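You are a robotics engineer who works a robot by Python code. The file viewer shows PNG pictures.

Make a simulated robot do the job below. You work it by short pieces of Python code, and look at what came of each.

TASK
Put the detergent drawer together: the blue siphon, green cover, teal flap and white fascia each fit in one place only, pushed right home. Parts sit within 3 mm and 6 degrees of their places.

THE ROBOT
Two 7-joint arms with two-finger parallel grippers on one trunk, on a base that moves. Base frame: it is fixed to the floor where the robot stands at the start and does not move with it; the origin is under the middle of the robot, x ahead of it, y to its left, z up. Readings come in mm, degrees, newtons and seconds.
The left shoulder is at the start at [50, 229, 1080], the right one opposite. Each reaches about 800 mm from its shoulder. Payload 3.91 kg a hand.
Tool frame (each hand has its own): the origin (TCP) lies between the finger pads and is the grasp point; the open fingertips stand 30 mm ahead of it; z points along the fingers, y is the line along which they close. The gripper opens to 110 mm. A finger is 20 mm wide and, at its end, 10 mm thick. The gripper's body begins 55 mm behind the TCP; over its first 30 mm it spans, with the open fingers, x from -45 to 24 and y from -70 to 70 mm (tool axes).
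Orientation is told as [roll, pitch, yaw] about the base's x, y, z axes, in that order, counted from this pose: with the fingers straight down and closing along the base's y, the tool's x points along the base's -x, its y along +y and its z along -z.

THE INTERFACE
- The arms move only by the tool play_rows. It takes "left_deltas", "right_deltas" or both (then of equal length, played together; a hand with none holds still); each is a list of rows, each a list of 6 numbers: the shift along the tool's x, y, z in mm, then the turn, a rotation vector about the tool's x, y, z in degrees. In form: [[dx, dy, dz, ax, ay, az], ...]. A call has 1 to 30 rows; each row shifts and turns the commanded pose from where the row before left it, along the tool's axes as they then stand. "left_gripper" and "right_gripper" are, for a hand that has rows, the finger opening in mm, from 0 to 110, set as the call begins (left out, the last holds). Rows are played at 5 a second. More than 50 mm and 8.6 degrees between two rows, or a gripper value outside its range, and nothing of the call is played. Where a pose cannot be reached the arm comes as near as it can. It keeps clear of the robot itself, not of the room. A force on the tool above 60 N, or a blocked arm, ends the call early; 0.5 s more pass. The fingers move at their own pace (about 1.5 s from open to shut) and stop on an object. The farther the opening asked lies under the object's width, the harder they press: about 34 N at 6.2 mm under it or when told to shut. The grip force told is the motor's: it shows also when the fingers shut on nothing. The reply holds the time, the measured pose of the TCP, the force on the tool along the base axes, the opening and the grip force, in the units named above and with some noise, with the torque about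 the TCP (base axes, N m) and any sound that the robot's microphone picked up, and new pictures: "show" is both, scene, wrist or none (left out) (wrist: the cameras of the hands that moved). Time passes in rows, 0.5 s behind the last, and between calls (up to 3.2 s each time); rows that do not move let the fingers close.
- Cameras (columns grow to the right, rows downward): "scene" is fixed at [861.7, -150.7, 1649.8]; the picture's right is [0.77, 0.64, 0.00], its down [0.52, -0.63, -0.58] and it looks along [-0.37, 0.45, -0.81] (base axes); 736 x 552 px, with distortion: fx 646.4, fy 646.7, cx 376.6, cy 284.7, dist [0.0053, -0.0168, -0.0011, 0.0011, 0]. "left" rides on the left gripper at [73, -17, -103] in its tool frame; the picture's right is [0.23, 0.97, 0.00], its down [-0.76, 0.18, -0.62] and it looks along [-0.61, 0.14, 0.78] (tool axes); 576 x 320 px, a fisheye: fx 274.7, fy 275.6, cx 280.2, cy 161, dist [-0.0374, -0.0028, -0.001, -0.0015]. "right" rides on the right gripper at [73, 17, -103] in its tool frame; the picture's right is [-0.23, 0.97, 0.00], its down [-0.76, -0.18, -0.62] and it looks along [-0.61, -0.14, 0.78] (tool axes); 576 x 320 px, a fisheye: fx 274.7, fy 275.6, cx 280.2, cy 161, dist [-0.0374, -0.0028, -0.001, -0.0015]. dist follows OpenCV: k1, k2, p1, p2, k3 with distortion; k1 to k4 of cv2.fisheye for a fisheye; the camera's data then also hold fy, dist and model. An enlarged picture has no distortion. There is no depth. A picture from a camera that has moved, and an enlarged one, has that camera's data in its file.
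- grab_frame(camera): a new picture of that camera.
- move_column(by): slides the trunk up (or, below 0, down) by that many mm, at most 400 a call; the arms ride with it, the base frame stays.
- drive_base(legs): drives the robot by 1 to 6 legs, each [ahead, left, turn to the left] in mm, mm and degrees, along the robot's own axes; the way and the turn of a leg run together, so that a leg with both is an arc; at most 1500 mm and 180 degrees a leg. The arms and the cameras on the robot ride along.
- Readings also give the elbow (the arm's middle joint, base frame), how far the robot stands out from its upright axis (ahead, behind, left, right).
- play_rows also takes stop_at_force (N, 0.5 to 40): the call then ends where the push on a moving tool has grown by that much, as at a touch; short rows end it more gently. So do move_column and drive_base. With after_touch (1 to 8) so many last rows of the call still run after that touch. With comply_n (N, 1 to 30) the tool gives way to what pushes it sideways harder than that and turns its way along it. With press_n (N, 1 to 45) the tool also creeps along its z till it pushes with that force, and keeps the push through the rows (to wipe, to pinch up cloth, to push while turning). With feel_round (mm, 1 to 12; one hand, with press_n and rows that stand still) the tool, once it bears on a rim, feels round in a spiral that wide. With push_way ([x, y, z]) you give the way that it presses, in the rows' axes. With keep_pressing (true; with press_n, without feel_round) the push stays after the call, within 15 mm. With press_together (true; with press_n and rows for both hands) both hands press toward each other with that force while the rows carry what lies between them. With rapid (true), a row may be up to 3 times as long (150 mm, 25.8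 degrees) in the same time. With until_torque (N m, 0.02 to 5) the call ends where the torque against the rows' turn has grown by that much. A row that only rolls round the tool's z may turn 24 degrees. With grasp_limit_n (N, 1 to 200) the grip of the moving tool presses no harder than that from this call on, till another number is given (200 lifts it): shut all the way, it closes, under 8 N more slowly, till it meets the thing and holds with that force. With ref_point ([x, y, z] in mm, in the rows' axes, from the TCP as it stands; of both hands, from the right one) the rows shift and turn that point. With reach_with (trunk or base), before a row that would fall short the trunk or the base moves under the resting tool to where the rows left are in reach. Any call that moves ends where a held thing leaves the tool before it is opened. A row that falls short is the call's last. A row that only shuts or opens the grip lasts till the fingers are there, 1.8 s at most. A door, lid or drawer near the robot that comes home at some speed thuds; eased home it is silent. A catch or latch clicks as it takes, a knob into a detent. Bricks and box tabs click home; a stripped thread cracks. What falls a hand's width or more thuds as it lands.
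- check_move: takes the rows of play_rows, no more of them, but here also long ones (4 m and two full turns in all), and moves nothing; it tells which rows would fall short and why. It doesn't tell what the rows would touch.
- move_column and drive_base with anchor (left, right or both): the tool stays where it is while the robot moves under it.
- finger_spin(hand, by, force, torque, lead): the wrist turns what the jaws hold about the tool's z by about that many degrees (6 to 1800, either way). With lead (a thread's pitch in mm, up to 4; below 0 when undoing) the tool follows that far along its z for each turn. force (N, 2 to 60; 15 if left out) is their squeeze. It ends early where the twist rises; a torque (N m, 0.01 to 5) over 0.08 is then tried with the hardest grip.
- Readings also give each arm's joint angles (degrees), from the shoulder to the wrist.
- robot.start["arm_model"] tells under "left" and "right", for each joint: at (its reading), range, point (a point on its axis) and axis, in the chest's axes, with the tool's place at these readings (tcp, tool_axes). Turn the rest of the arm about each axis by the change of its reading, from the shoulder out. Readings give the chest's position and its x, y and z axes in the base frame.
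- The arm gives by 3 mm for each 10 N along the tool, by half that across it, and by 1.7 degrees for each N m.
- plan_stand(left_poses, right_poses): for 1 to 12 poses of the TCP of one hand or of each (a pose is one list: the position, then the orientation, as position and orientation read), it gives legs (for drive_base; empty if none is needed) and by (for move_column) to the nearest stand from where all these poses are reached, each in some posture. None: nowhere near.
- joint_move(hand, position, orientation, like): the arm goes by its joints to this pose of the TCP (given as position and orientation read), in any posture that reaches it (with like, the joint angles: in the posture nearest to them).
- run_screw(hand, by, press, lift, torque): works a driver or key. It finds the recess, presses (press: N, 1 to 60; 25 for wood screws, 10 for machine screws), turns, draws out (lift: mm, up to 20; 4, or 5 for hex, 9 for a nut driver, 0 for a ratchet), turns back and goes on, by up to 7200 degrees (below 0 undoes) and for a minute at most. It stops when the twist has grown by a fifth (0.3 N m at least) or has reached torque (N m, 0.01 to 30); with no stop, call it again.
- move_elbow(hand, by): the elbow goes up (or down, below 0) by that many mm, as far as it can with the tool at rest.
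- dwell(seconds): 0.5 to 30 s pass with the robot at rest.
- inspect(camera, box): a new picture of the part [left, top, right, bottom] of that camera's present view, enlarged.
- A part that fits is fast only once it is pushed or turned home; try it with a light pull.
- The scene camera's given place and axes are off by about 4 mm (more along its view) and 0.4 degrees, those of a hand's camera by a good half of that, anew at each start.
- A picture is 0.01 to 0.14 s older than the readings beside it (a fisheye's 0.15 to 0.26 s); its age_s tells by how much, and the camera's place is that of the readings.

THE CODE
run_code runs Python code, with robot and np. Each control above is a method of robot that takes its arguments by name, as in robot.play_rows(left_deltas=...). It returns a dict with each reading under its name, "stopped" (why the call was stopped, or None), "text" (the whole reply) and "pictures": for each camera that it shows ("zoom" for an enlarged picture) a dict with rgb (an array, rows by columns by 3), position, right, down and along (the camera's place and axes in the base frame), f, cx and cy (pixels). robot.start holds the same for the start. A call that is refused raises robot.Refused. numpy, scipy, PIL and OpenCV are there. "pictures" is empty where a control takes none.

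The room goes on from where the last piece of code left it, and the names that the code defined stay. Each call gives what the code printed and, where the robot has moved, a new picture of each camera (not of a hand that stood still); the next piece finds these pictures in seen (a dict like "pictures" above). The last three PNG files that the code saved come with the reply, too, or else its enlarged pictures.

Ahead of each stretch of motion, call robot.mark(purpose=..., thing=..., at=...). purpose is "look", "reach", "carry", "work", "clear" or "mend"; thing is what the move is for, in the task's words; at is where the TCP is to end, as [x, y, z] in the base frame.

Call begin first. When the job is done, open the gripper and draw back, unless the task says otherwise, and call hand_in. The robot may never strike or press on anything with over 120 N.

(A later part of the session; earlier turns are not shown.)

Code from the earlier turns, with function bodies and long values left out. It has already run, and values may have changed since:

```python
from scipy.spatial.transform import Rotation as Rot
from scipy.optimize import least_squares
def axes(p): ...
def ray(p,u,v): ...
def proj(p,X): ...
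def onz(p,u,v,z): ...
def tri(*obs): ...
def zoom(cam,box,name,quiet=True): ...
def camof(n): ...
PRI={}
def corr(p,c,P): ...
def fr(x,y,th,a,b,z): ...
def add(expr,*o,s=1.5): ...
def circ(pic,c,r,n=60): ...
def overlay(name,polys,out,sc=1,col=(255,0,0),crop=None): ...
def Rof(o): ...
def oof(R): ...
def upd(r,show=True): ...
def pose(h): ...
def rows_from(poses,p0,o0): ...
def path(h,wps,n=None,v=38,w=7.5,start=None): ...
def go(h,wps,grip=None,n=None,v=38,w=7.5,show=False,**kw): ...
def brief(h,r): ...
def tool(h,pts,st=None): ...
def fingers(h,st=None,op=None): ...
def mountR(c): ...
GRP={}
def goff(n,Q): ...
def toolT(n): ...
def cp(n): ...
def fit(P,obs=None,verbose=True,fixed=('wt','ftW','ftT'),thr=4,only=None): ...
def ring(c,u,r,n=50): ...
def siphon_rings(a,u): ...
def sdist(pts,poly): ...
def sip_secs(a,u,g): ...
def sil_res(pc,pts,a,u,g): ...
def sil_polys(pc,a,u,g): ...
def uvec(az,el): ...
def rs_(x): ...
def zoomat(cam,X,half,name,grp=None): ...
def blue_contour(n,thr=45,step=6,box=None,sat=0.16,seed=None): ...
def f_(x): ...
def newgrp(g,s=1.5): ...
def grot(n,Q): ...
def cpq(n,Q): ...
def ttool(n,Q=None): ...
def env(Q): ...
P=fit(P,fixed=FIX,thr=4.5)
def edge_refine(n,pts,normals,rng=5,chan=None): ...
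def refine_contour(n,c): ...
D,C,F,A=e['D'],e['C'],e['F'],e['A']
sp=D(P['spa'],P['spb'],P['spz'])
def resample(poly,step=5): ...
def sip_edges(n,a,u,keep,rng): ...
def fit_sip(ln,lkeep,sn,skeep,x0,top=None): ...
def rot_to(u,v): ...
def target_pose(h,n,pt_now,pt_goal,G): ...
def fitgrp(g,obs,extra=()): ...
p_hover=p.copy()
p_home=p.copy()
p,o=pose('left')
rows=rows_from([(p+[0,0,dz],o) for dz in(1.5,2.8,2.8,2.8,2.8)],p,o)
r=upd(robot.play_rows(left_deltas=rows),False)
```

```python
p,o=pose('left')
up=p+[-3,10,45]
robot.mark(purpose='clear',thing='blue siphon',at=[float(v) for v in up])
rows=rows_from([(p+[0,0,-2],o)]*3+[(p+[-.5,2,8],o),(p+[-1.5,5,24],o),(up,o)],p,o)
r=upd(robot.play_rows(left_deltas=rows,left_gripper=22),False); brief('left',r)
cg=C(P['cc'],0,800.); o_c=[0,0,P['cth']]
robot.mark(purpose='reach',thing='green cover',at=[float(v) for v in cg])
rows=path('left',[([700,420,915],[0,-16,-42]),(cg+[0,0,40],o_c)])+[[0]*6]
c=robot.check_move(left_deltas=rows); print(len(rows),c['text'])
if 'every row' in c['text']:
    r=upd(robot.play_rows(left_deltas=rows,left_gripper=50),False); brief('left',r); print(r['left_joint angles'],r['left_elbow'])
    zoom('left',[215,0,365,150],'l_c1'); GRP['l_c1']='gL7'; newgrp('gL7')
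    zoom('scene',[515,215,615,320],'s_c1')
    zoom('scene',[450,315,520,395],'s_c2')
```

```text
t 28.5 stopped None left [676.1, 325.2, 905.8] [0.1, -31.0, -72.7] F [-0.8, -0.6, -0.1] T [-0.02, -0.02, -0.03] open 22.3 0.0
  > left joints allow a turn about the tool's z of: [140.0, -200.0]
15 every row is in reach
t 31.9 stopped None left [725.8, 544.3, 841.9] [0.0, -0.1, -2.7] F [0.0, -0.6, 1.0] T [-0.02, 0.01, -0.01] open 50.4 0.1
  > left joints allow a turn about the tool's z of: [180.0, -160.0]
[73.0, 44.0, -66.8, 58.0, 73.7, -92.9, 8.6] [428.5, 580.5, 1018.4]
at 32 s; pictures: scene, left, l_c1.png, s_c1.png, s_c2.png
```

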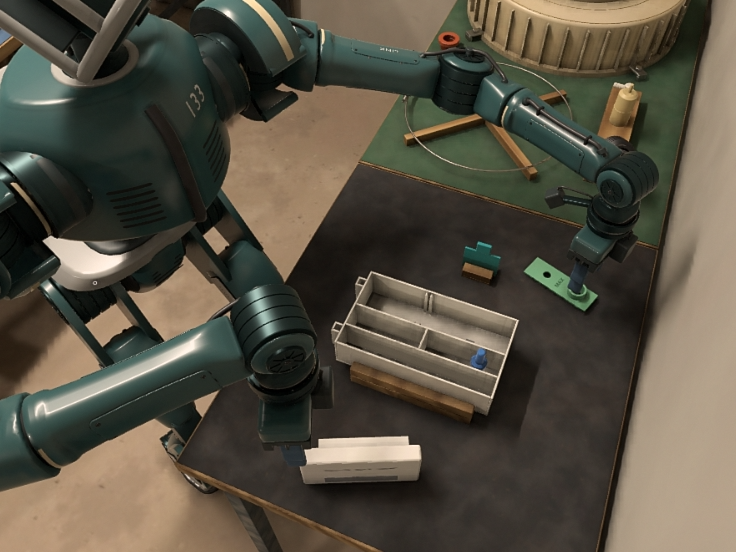

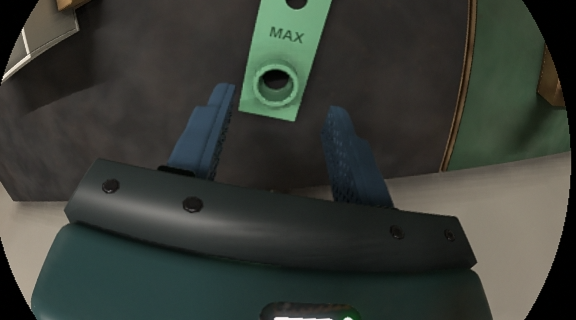

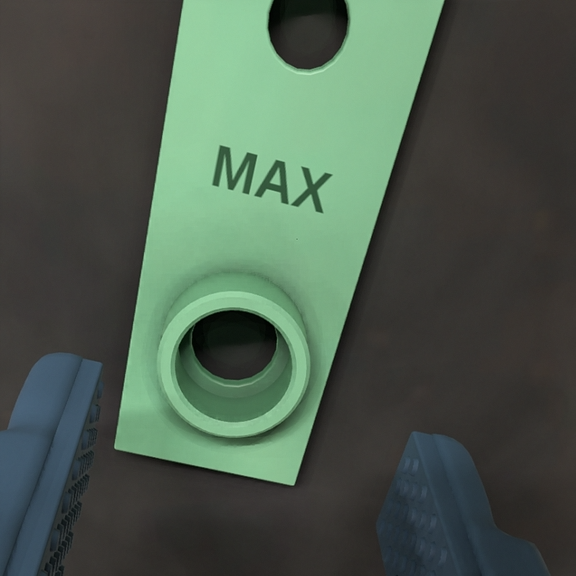

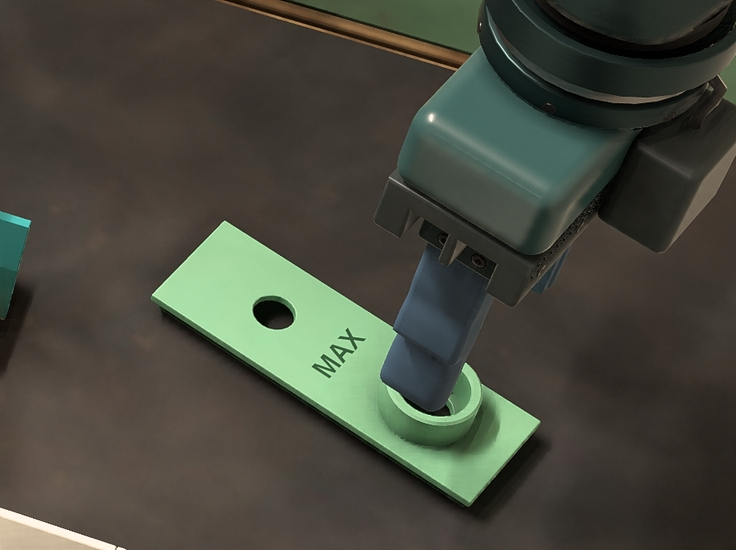

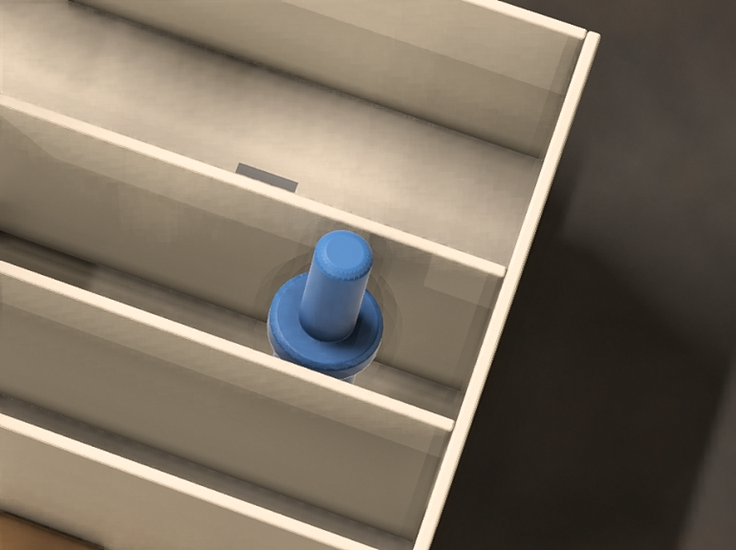

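```python
zoom('left',[190,0,400,30],'l_c2'); GRP['l_c2']='gL7'
fitgrp('gL7',[('C(cL/2,-cW/2,cz)','l_c1',114,449),('C(cL/2,cW/2,cz)','l_c1',294,486),('C(cc,0,ccz)','l_c1',233.5,364),('C(ch,0,cz)','l_c1',308,23)])
pt,Rt=ttool('l_c1'); print(pt,pose('left')[0],oof(Rt),'collar in tool',(C(P['cc'],0,P['ccz'])-pt)@Rt)
def cover_polys(pc,C):
    hl,hw=P['cL']/2,P['cW']/2; t=np.linspace(0,2*np.pi,60)
    cir=lambda a,r,z: np.array([C(a+r*np.cos(x),r*np.sin(x),z) for x in t])
    return [proj(pc,[C(-hl,-hw,P['cz']),C(hl,-hw,P['cz']),C(hl,hw,P['cz']),C(-hl,hw,P['cz']),C(-hl,-hw,P['cz'])]),proj(pc,cir(P['ch'],7,P['cz'])),proj(pc,cir(P['cc'],11.5,P['ccz'])),proj(pc,cir(P['cc'],15,P['ccz']-1))]
for n in['l_c1','l_c2']: overlay(n,cover_polys(cp(n),C),'o_'+n,1.4)
o_,d_=ray(cp('s_c2'),344,250); t_=np.dot(sp[:2]-o_[:2],d_[:2])/np.dot(d_[:2],d_[:2]); print('stem top',o_+t_*d_,sp)
```

```text
gL7 [-0.24  1.25 -1.69  0.    0.02  0.03] res [-0.21 -1.56  1.56 -1.53  0.15  2.9  -0.8   0.07]
[723.84 546.76 839.76] [725.8 544.3 841.9] [-0.02 -0.02 -2.58] collar in tool [ 1.83 -3.37 59.02]
stem top [684.25 302.52 852.49] [684.05 302.44 818.78]
at 32 s; pictures: l_c2.png, o_l_c1.png, o_l_c2.png
```

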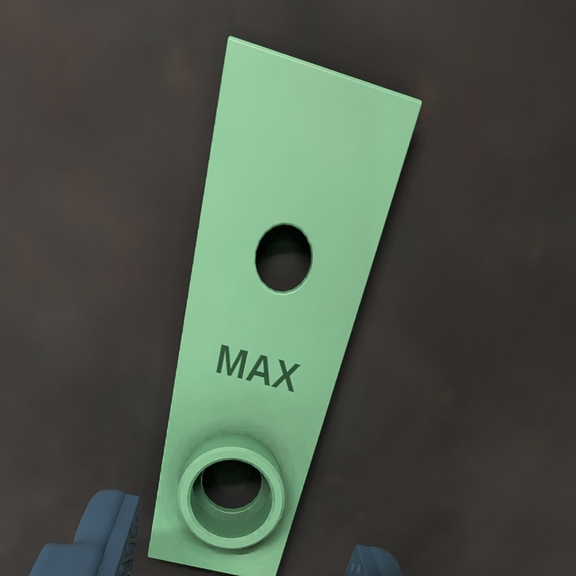

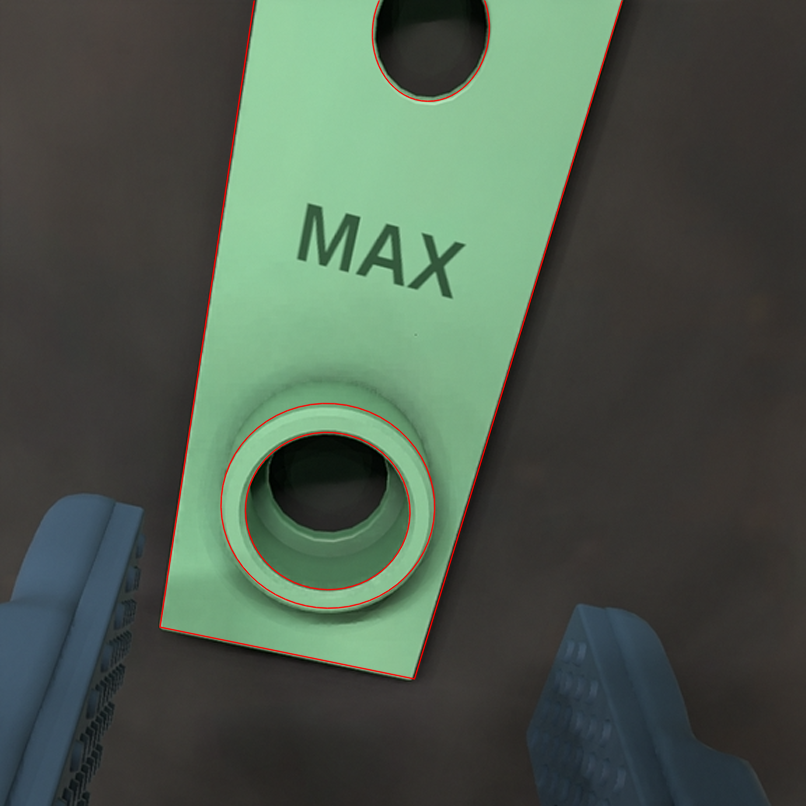

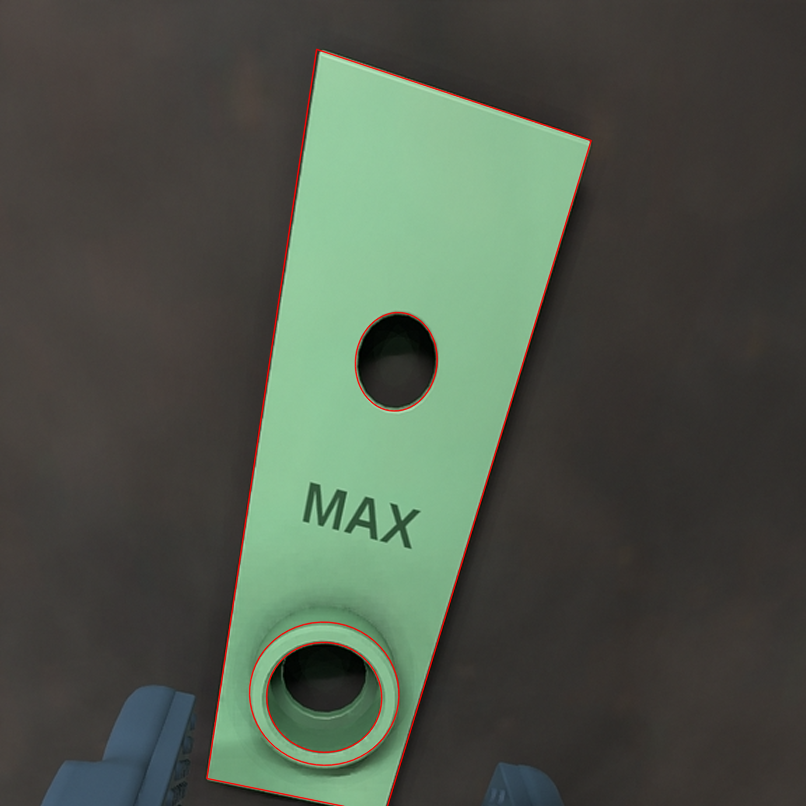

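```python
p,o=pose('left'); d=C(P['cc'],0,P['cz']+31.3)-pt
pg=p+d; og=[0,0,o[2]+(P['cth']-oof(Rt)[2])]
robot.mark(purpose='reach',thing='green cover',at=[float(v) for v in pg])
r=go('left',[(pg+[0,0,15],og),(pg,og)],n=7,stop_at_force=6,grip=44)
if not r['stopped']:
    r=upd(robot.play_rows(left_deltas=[[0]*6],left_gripper=0),False); brief('left',r)
zoom('left',[190,0,400,30],'l_c3'); GRP['l_c3']='gL8'; newgrp('gL8'); zoom('scene',[515,235,615,320],'s_c3')
```

```text
t 34.2 stopped None left [721.8, 543.2, 800.8] [0.1, -0.1, -2.7] F [0.3, 0.8, 0.3] T [0.01, 0.02, 0.01] open 44.5 0.0
  > left joints allow a turn about the tool's z of: [180.0, -160.0]
t 35.0 stopped None left [721.8, 543.0, 800.8] [0.0, -0.1, -2.7] F [0.0, 0.1, 0.7] T [-0.03, -0.04, -0.01] open 28.7 33.6
  > left joints allow a turn about the tool's z of: [180.0, -160.0]
at 35 s; pictures: scene, left, l_c3.png, s_c3.png
```

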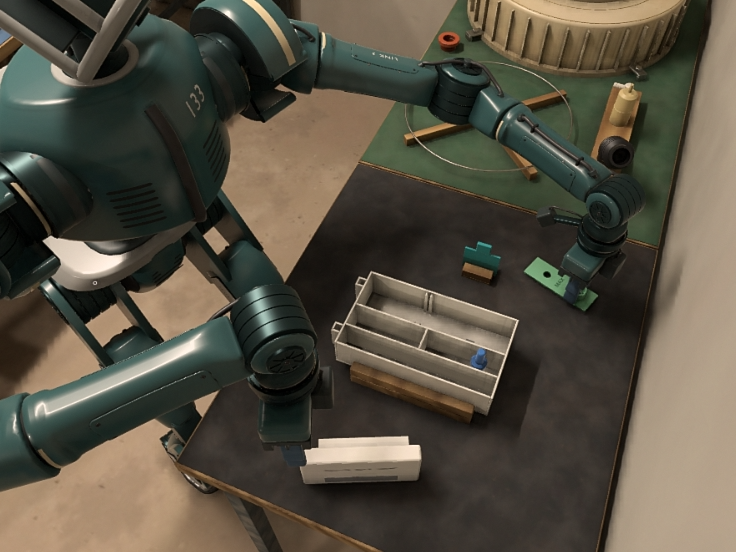

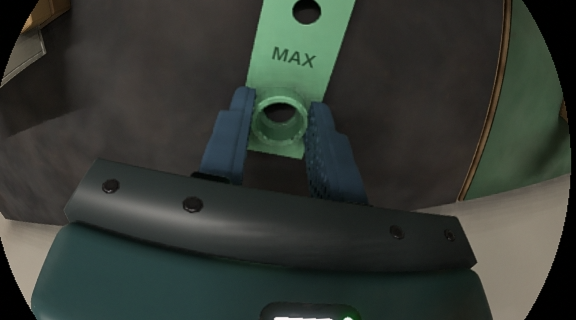

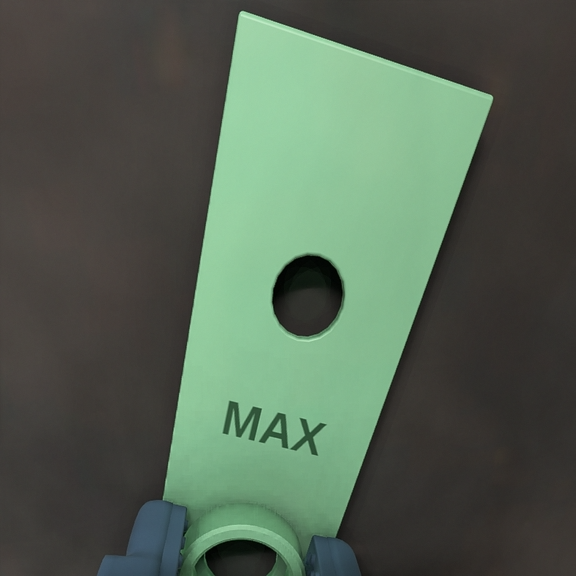

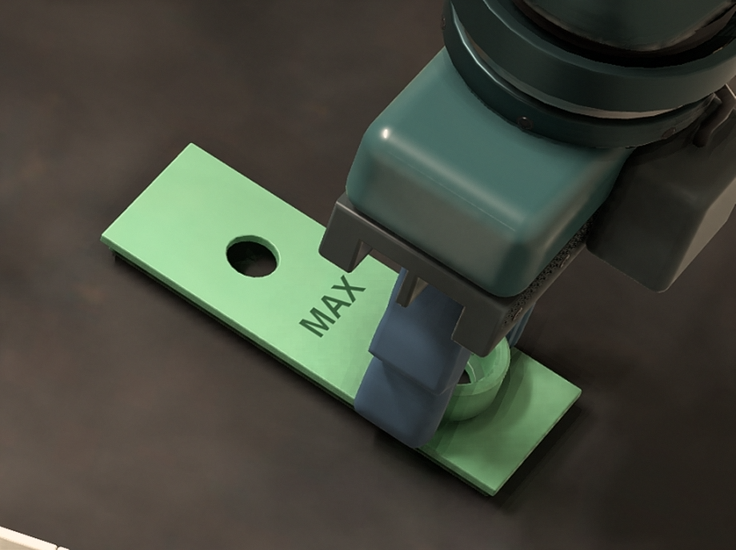

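```python
p,o=pose('left'); bm=(P['b1']+P['b2'])/2
cf=D(P['spa']-(P['cc']-P['ch']),bm,867.5); o_f=[0,0,P['dth']-180]
rows=path('left',[(p+[-2,-3,35],[0,0,-8]),([695,470,905],[0,0,-65]),([640,310,915],[0,0,-148]),(cf+[0,0,36],o_f)],n=28,w=8)+[[0]*6]*2
print(np.max([np.linalg.norm(x[:3]) for x in rows]),np.max([np.linalg.norm(x[3:]) for x in rows]))
c=robot.check_move(left_deltas=rows); print(len(rows),c['text'])
if 'every row' in c['text']:
    robot.mark(purpose='carry',thing='green cover',at=[float(v) for v in cf])
    r=upd(robot.play_rows(left_deltas=rows),False); brief('left',r); print(r['left_joint angles'],r['left_elbow'])
    zoom('left',[190,0,400,30],'l_e1'); zoom('left',[200,30,370,190],'l_e2'); GRP['l_e1']=GRP['l_e2']='gL9'; newgrp('gL9')
    zoom('scene',[415,290,530,390],'s_e1')
```

```text
20.685533439173646 6.482620523858562
30 every row is in reach
t 41.1 stopped None left [632.6, 281.6, 901.1] [-0.5, -0.1, -162.4] F [-0.5, -0.2, 0.2] T [-0.03, 0.04, 0.04] open 28.7 33.7
  > left joints allow a turn about the tool's z of: [70.0, -270.0]
[78.8, 31.6, -73.6, 94.0, 81.0, -101.3, -102.2] [469.8, 526.6, 1038.5]
at 41 s; pictures: scene, left, l_e1.png, l_e2.png, s_e1.png
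```

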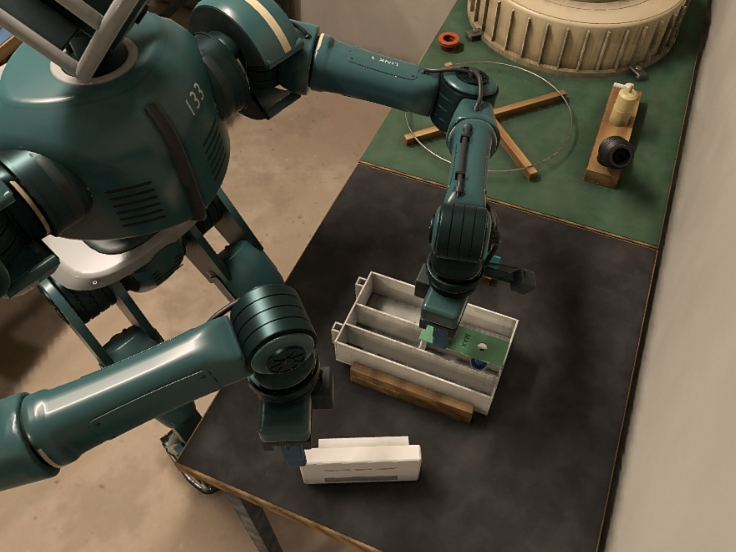

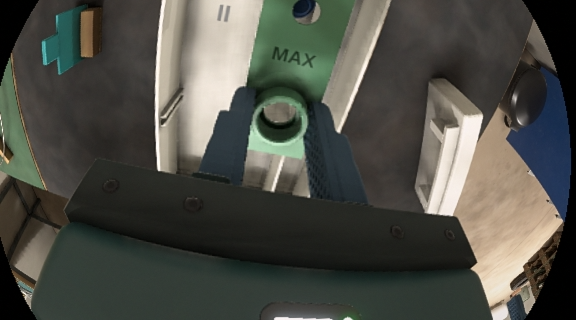

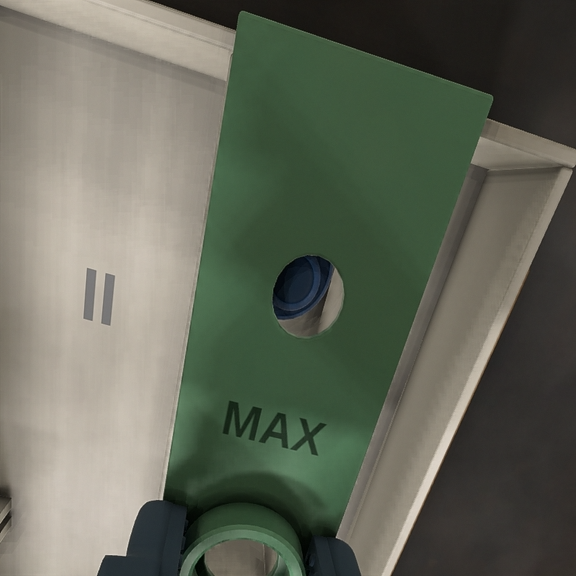

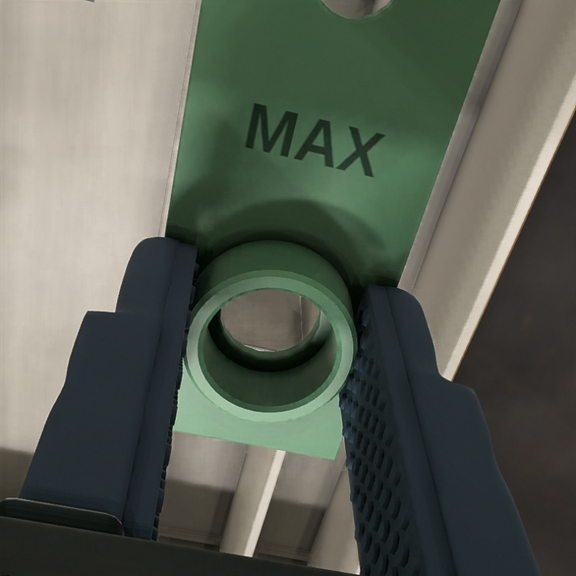

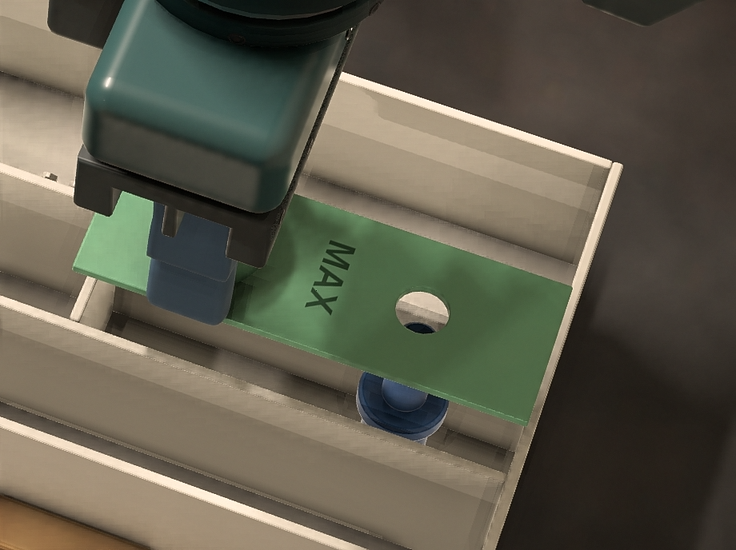

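```python
zoom('left',[130,0,290,20],'l_e3'); zoom('left',[290,0,420,20],'l_e4'); zoom('left',[25,0,115,90],'l_e5')
for n in['l_e3','l_e4','l_e5']: GRP[n]='gL9'
```

```text
at 41 s; pictures: l_e3.png, l_e4.png, l_e5.png
```

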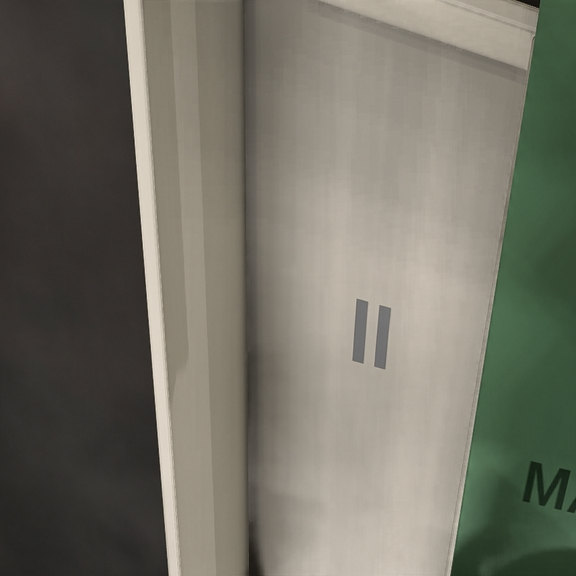

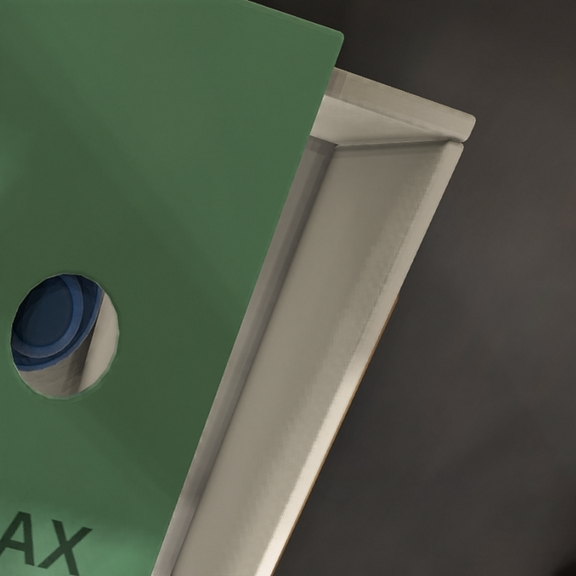

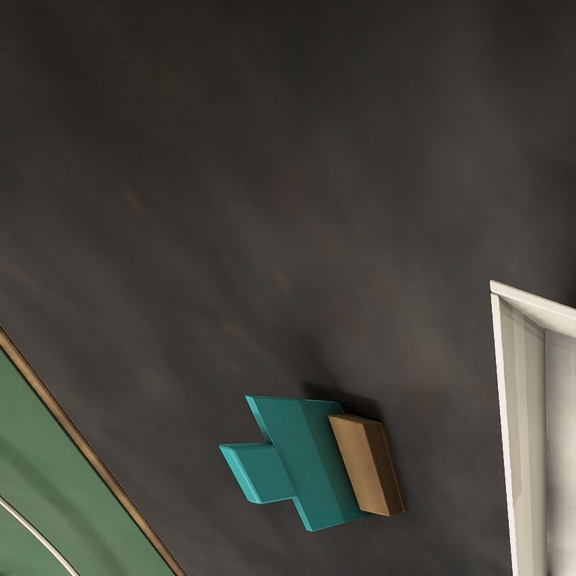

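```python
def lres(pc,X1,X2,uv):
    a,b=proj(pc,[X1,X2]); t=(b-a)/np.linalg.norm(b-a); d=np.atleast_2d(uv)-a
    return d[:,0]*t[1]-d[:,1]*t[0]
def fitgrp(g,obs,lines=(),extra=()):
    keys=[g+'_'+k for k in 'xyzabc']+list(extra)
    def f(x):
        Q=dict(P); Q.update(zip(keys,x)); e_=env(Q)
        r=[(proj(cpq(n,Q),eval(ex,e_))[0]-[u,v])/1.5 for ex,n,u,v in obs]
        r+=[lres(cpq(n,Q),eval(e1,e_),eval(e2,e_),uv)/1.5 for e1,e2,n,uv in lines]
        return np.r_[np.concatenate(r),[(Q[k]-PRI[k][0])/PRI[k][1] for k in keys if k in PRI]]
    s=least_squares(f,[P[k] for k in keys],loss='soft_l1',f_scale=2); P.update(zip(keys,map(float,s.x)))
    print(g,s.x,'res',s.fun[:-len([k for k in keys if k in PRI])]*1.5)
fitgrp('gL9',[('D(L,-W/2,zt)','l_e4',478,116),('D(L,W/2,zt)','l_e5',490,280),('V(684.2,302.5,852.5)','l_e4',45,311),('F(fW/2,0,fz)','l_e5',249,396),('F(-fW/2,0,fz)','l_e5',310,531)],
  [('D(ad,0,zt)','D(ad,-30,zt)','l_e2',[(266,452),(236,556)]),('D(150,W/2,zt)','D(230,W/2,zt)','l_e3',[(124,0),(167,575)]),('D(150,-W/2,zt)','D(230,-W/2,zt)','l_e4',[(465,146),(272,575)])])
def fitbody(obs,x0,lines=(),pri=None):
    """rigid pose x=(pos,euler xyz) from points given in the body's frame"""
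    def f(x):
        R=Rot.from_euler('xyz',x[3:],degrees=True).as_matrix()
        r=[proj(cp(n),x[:3]+R@np.array(X,float))[0]-[u,v] for X,n,u,v in obs]
        r+=[lres(cp(n),x[:3]+R@np.array(X1,float),x[:3]+R@np.array(X2,float),uv) for X1,X2,n,uv in lines]
        if pri is not None: r.append(pri(x))
        return np.concatenate(r)
    s=least_squares(f,x0,loss='soft_l1',f_scale=2); print('body',s.x,'res',s.fun)
    return s.x[:3],Rot.from_euler('xyz',s.x[3:],degrees=True).as_matrix()
hl,hw=P['cL']/2,P['cW']/2; hc=P['ccz']-P['cz']
pc_,Rc_=fitbody([((-hl,-hw,0),'l_e1',240,11),((-hl,hw,0),'l_e1',494,96),((P['ch'],0,0),'l_e1',308.5,296),((P['cc'],0,hc),'l_e2',271,346),((hl,hw,0),'l_e2',335,459),
  ((-hl,hw,0),'s_e1',528,422),((-hl,-hw,0),'s_e1',572,287),((hl,hw,0),'s_e1',73,267),((P['ch'],0,0),'s_e1',423,310)],[660,295,870,0,0,-162.5])
def inD(X): 
    t=np.radians(P['dth']); d=np.array(X)-[P['dx'],P['dy'],0]; return np.array([d[0]*np.cos(t)+d[1]*np.sin(t),-d[0]*np.sin(t)+d[1]*np.cos(t),d[2]])
print('hole',inD(pc_+Rc_@[P['ch'],0,0]),'centre',inD(pc_),'stem',inD([684.2,302.5,852.5]),'bm',bm,'comp centre',(P['ad']+P['L']-1.2)/2)
pt,Rt=ttool('l_e1'); print('in tool',(pc_+Rc_@[P['cc'],0,0]-pt)@Rt,oof(Rt),pt,pose('left')[0])
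C2=lambda a,b,z: pc_+Rc_@[a,b,z-P['cz']]
def drawer_polys(pc):
    L,W,zt,w=P['L'],P['W'],P['zt'],1.2
    S=[[(0,-W/2),(L,-W/2),(L,W/2),(0,W/2),(0,-W/2)]]+[[(0,b+s),(L,b+s)] for b in(P['b1'],P['b2']) for s in(-w,w)]+[[(P['ad']+s,P['b1']),(P['ad']+s,P['b2'])] for s in(-w,w)]
    return [proj(pc,[D(a,b,zt) for a,b in s]) for s in S]
for n in['l_e1','l_e2','s_e1']: overlay(n,cover_polys(cp(n),C2)+drawer_polys(cp(n)),'o_'+n,1.4)
```

```text
gL9 [-0.5  -0.4  -2.66  0.05 -0.05  0.11] res [   0.7     3.02   -0.7     2.18   -4.48   -1.61   -1.55    2.26   -1.12    1.66  -95.72 -203.65   -1.49    2.12    1.45    1.79]
body [ 659.01  292.04  868.68    0.03    0.05 -162.16] res [-1.48 -2.98  0.81 -1.13 -0.88  0.54 -2.03  2.2   0.61 -0.16 -1.47  1.8  -0.52  0.57 -1.48  0.5  -2.21  1.29]
hole [203.54 -17.04 868.7 ] centre [177.12 -17.19 868.68] stem [204.29 -14.8  852.5 ] bm -15.297348947378104 comp centre 177.83932381025963
in tool [-0.05 -0.2  30.62] [  -0.33    0.21 -162.28] [630.56 282.49 899.27] [632.6 281.6 901.1]
at 41 s; pictures: o_l_e1.png, o_l_e2.png, o_s_e1.png
```

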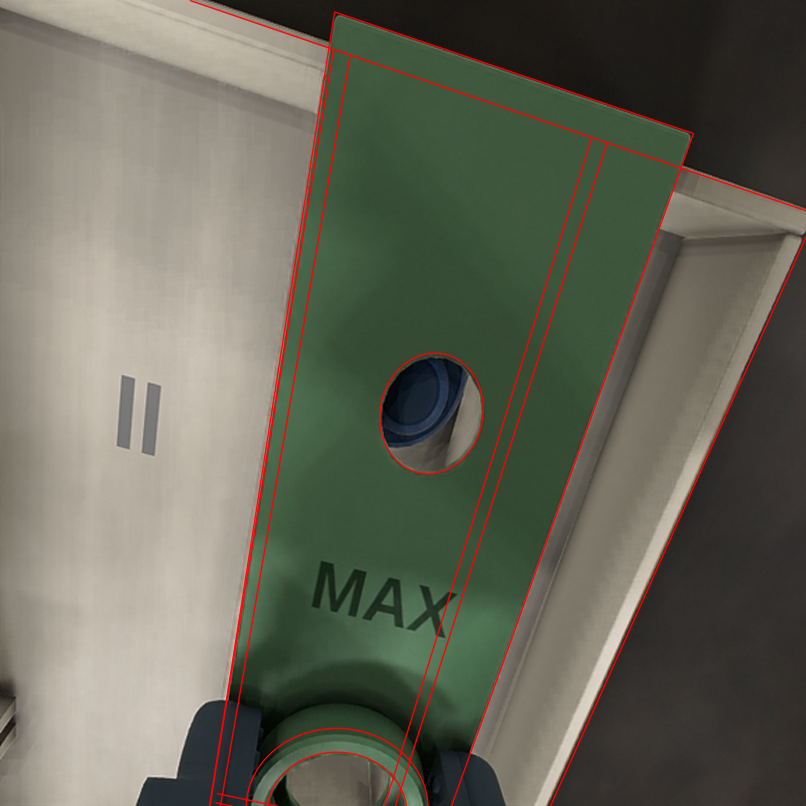

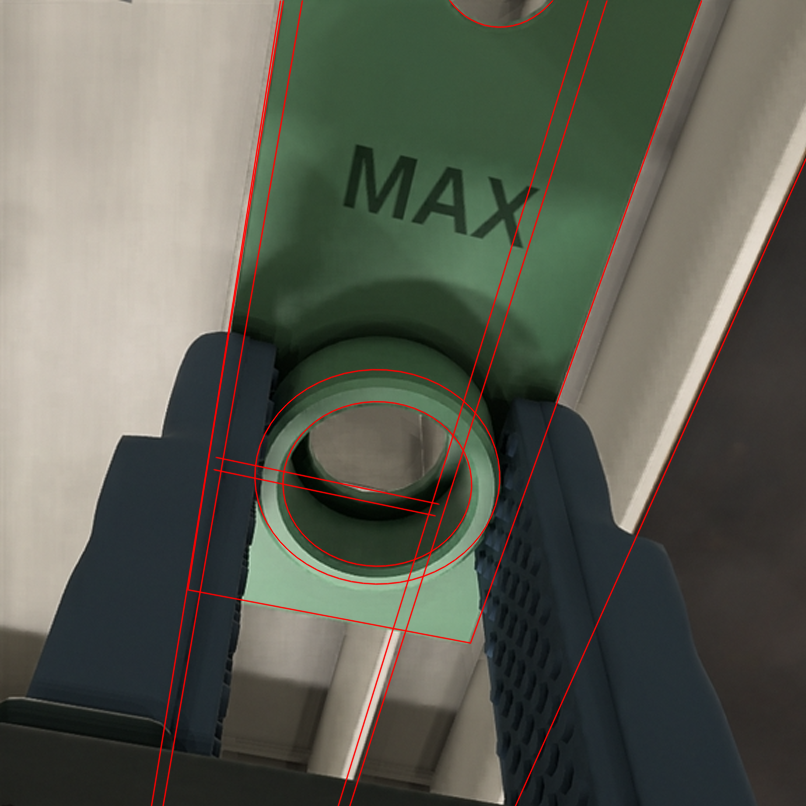

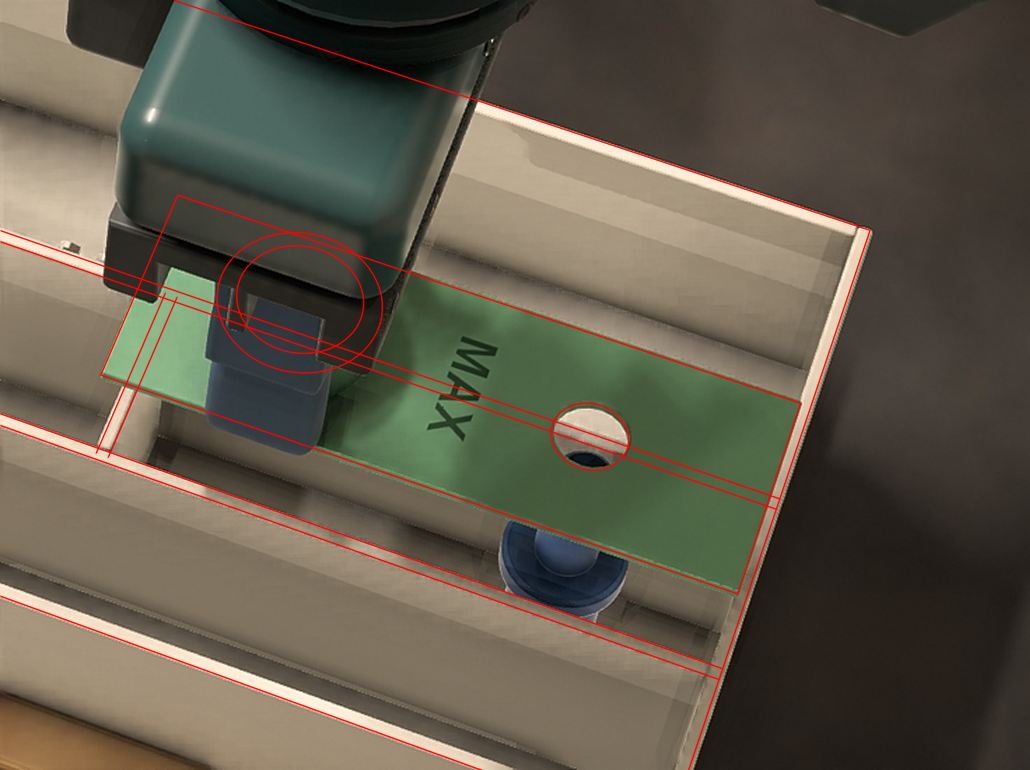

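```python
fitgrp('gL9',[('D(L,-W/2,zt)','l_e4',478,116),('D(L,W/2,zt)','l_e5',490,280),('V(684.2,302.5,852.5)','l_e4',45,311),('F(fW/2,0,fz)','l_e5',249,396),('F(-fW/2,0,fz)','l_e5',310,531)],
  [('D(50,b2,zt)','D(110,b2,zt)','l_e2',[(280,452),(251,552)]),('D(150,W/2,zt)','D(230,W/2,zt)','l_e3',[(124,0),(167,575)]),('D(150,-W/2,zt)','D(230,-W/2,zt)','l_e4',[(465,146),(272,575)])])
pc_,Rc_=fitbody([((-hl,-hw,0),'l_e1',240,11),((-hl,hw,0),'l_e1',494,96),((P['ch'],0,0),'l_e1',308.5,296),((P['cc'],0,hc),'l_e2',271,346),((hl,hw,0),'l_e2',335,459),
  ((-hl,hw,0),'s_e1',528,422),((-hl,-hw,0),'s_e1',572,287),((hl,hw,0),'s_e1',73,267),((P['ch'],0,0),'s_e1',423,310)],[660,295,870,0,0,-162.5])
hole=pc_+Rc_@[P['ch'],0,0]; print('hole',inD(hole),'centre',inD(pc_))
Rgoal=Rot.from_euler('z',P['dth']-180,degrees=True).as_matrix()
pg,og=target_pose('left','l_e1',hole,D(204.2,-15.05,845.),Rgoal@Rc_.T); print(pg,og,pose('left'))
```

```text
gL9 [-0.64 -0.44 -1.95 -0.02  0.04  0.16] res [ 0.11  1.23 -0.08  1.15 -4.09 -4.07 -1.16  0.89 -0.76  0.44  2.89  0.46  0.03  3.09  0.16  0.26]
body [ 658.88  291.91  869.03    0.2    -0.17 -162.08] res [-0.96 -2.46  0.62 -1.17 -0.54  0.13 -1.47  1.22  1.2  -0.66 -1.89  1.28 -1.22  0.22 -2.05 -0.47 -2.75  0.73]
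hole [203.37 -17.09 868.95] centre [176.96 -17.27 869.03]
[632.6  284.04 876.98] [  -0.7     0.07 -162.8 ] (array([632.6, 281.6, 901.1]), array([  -0.5,   -0.1, -162.4]))
at 41 s; pictures: none, as the robot has not moved
```

```python
pg=pg-[0,0,1.5]; og[0]=-.5; og[1]=0
robot.mark(purpose='carry',thing='green cover',at=[float(v) for v in pg-[0,0,8]])
p,o=pose('left')
rows=rows_from([(p+(pg-p)*[.6,.6,.1],o+(og-o)*.6),(p+(pg-p)*[1,1,.25],og)]+[(p+(pg-p)*[1,1,k],og) for k in(.42,.6,.78,.92,1,1)],p,o)
r=upd(robot.play_rows(left_deltas=rows,stop_at_force=5),False); brief('left',r)
zoom('left',[190,0,400,30],'l_g1'); zoom('left',[200,30,370,190],'l_g2'); GRP['l_g1']=GRP['l_g2']='gL10'; newgrp('gL10')
zoom('scene',[415,300,530,400],'s_g1')
```

```text
t 42.9 stopped None left [633.4, 285.4, 876.0] [-0.5, -0.1, -162.3] F [-0.1, -0.3, -0.7] T [0.01, 0.02, 0.0] open 28.7 34.4
  > left joints allow a turn about the tool's z of: [70.0, -280.0]
at 43 s; pictures: scene, left, l_g1.png, l_g2.png, s_g1.png
```

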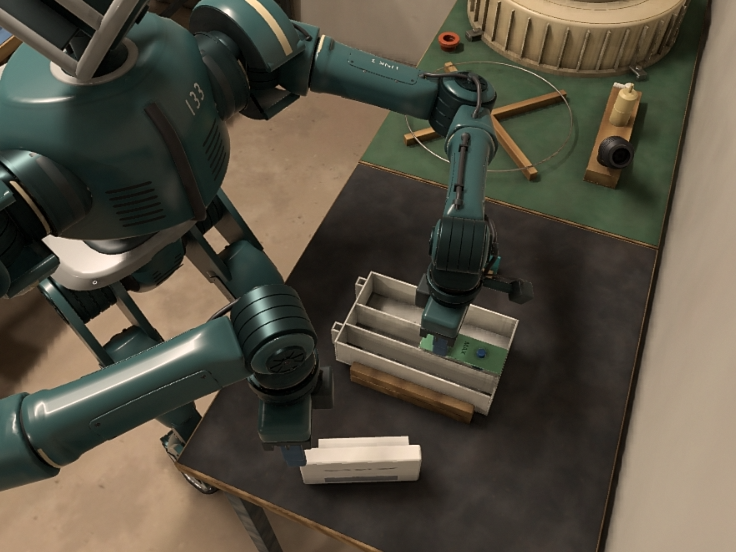

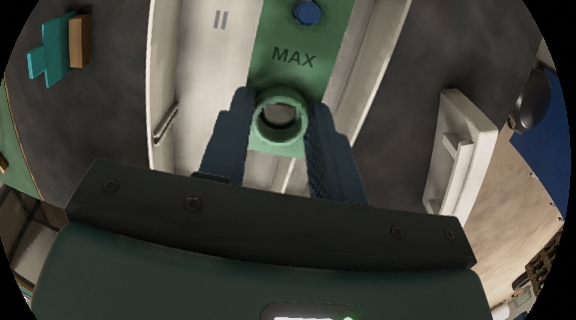

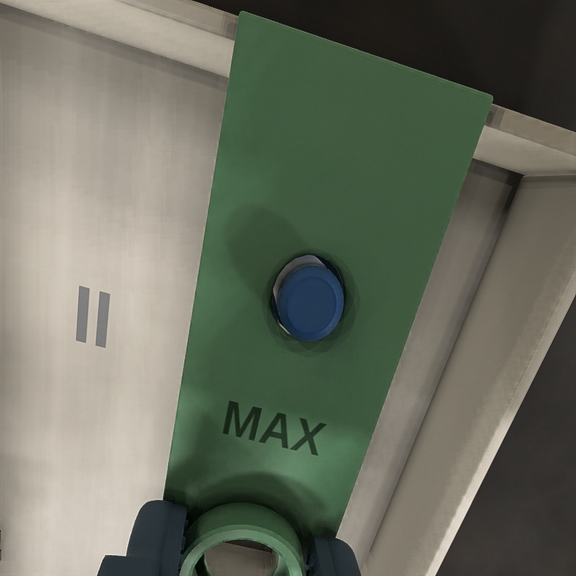

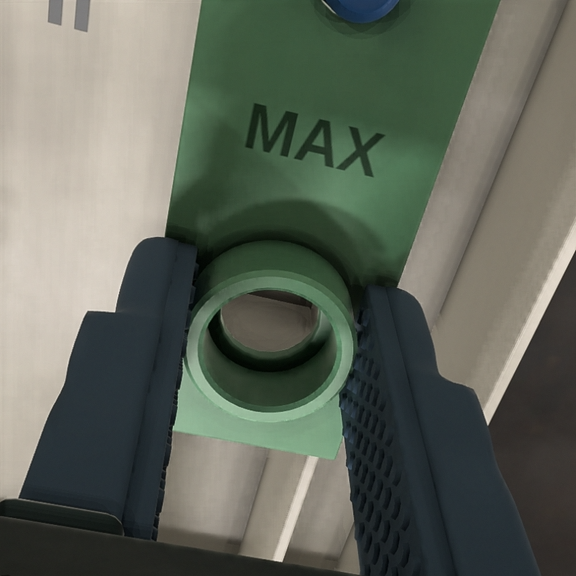

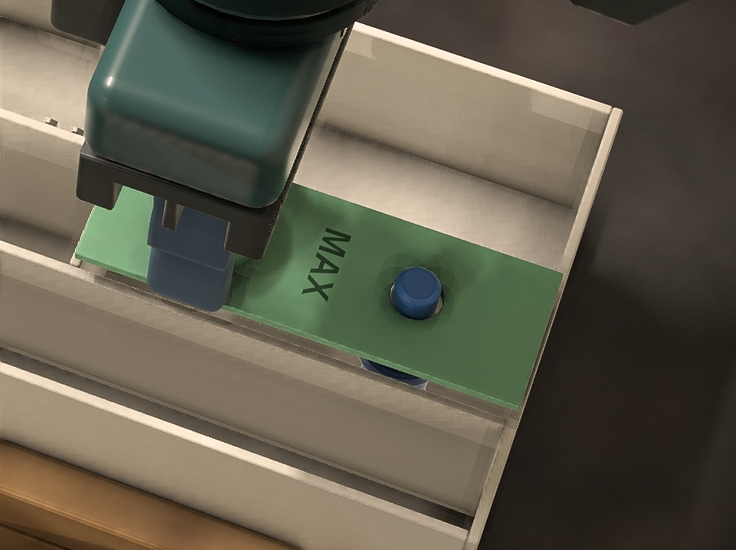

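```python
zoom('left',[20,0,130,90],'l_g3'); GRP['l_g3']='gL10'
P.update({'gL10_'+k:P['gL9_'+k] for k in 'xyzabc'})
fitgrp('gL10',[('V(684.2,302.5,852.5)','l_g1',312,306)],
  [('D(50,b2,zt)','D(110,b2,zt)','l_g2',[(313,459),(276,560)]),('D(150,-W/2,zt)','D(230,-W/2,zt)','l_g1',[(575,313),(439,575)]),('D(L,-60,zt)','D(L,20,zt)','l_g1',[(575,132),(495,104),(236,15),(194,0)])])
pc_,Rc_=fitbody([((-hl,-hw,0),'l_g1',240,11),((-hl,hw,0),'l_g1',494,96),((P['ch'],0,0),'l_g1',308.5,296),((P['cc'],0,hc),'l_g2',271,346),((hl,hw,0),'l_g2',335,459),
  ((-hl,hw,0),'s_g1',517,407),((-hl,-hw,0),'s_g1',561,273),((hl,hw,0),'s_g1',74,253)],[660,295,845,0,0,-162.5])
hole=pc_+Rc_@[P['ch'],0,0]; print('hole',inD(hole),'centre',inD(pc_))
for n in['l_g1','s_g1']: overlay(n,cover_polys(cp(n),C2)+drawer_polys(cp(n)),'o_'+n,1.4)
```

```text
gL10 [-1.83 -0.53 -2.89 -0.    0.05  0.11] res [-0.54 -0.28  0.93  2.69 -2.84  0.26 -0.24 -0.46  0.38 -0.02]
body [ 659.25  294.56  844.09   -0.06   -0.08 -162.13] res [-1.49 -1.91  0.53  0.01 -1.    1.28 -2.14  2.78  0.34  0.15  0.22  2.78  0.31  2.6  -0.86  2.65]
hole [204.52 -14.69 844.05] centre [178.1  -14.85 844.09]
at 43 s; pictures: l_g3.png, o_l_g1.png, o_s_g1.png
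```

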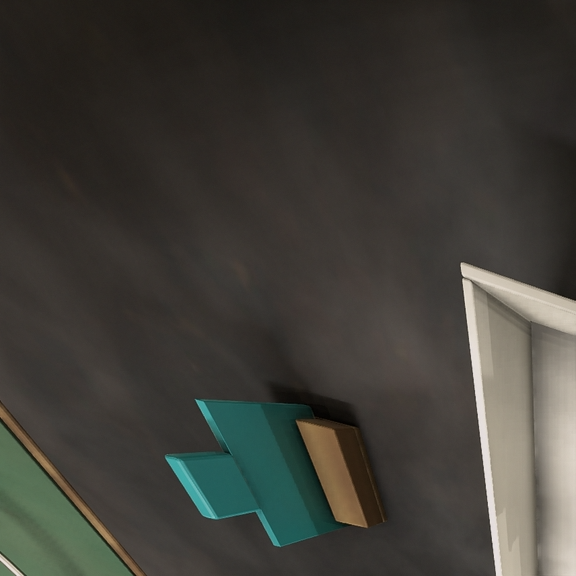

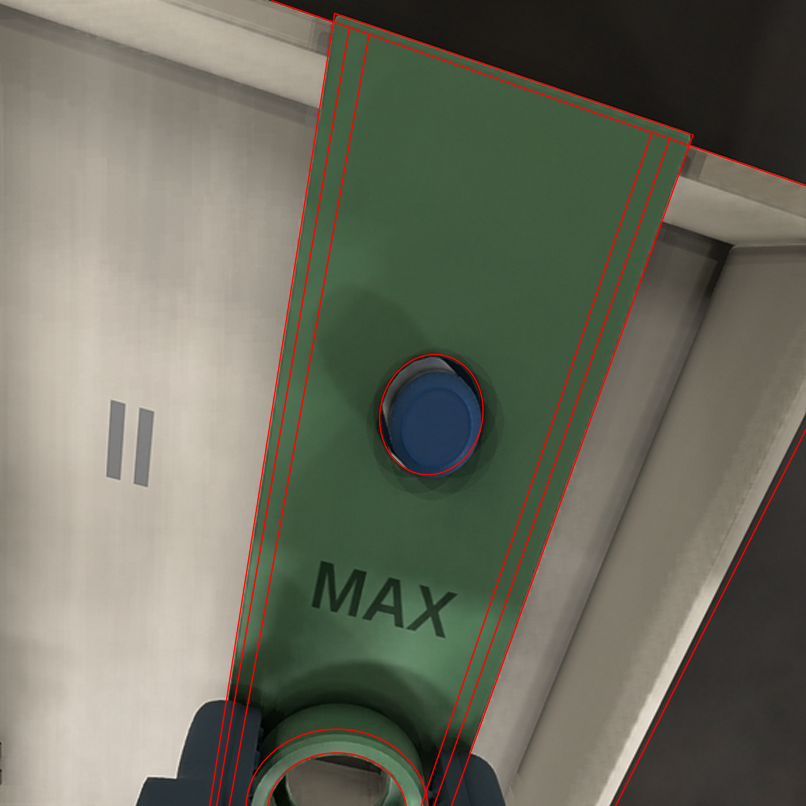

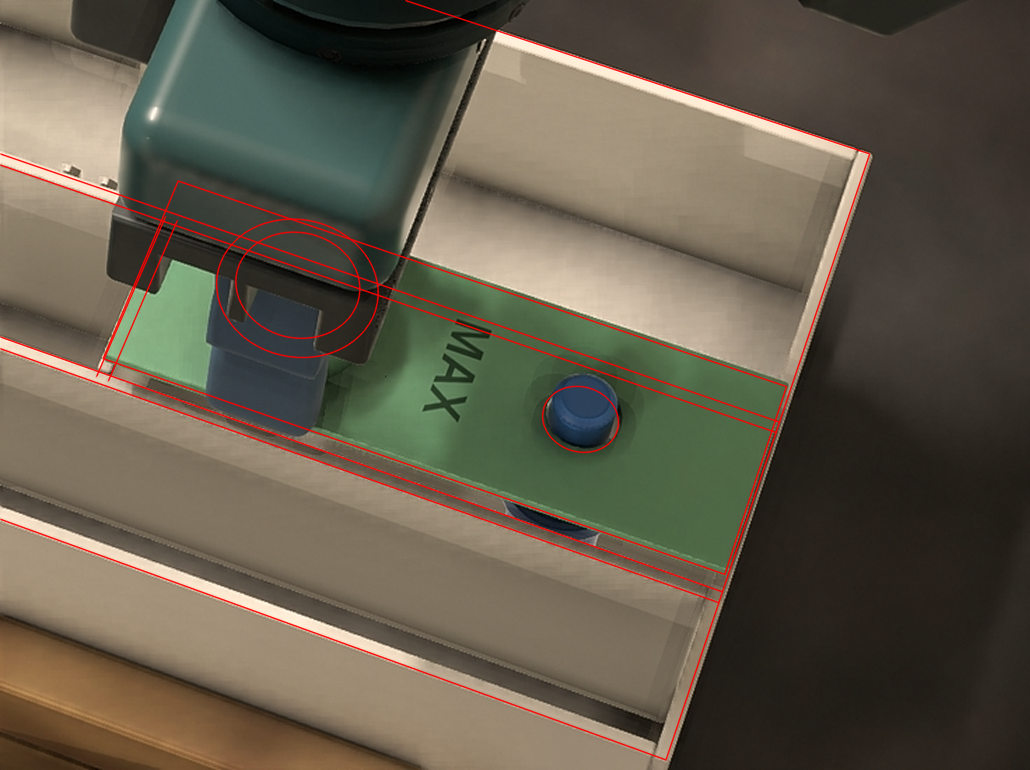

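```python
p,o=pose('left'); p_hover=p.copy(); o2=o+[0,0,-.25]
robot.mark(purpose='work',thing='green cover',at=[float(v) for v in p-[0,0,8]])
rows=rows_from([(p+[-.15,-.4,-dz],o2) for dz in(1.5,3.5,5.5,7.5,9.5,11.5)],p,o)
r=upd(robot.play_rows(left_deltas=rows,stop_at_force=8),False); brief('left',r); print(pose('left')[0]-p_hover)
zoom('scene',[415,300,530,400],'s_g2'); zoom('left',[190,0,400,30],'l_g4')
```

```text
t 44.5 stopped None left [633.0, 285.9, 869.5] [-0.2, 0.2, -162.8] F [-0.7, 1.2, 7.4] T [-0.01, 0.07, -0.01] open 28.7 33.7
  > left joints allow a turn about the tool's z of: [70.0, -280.0]
  > heard: snap
[-0.4  0.5 -6.5]
at 45 s; pictures: scene, left, s_g2.png, l_g4.png
```

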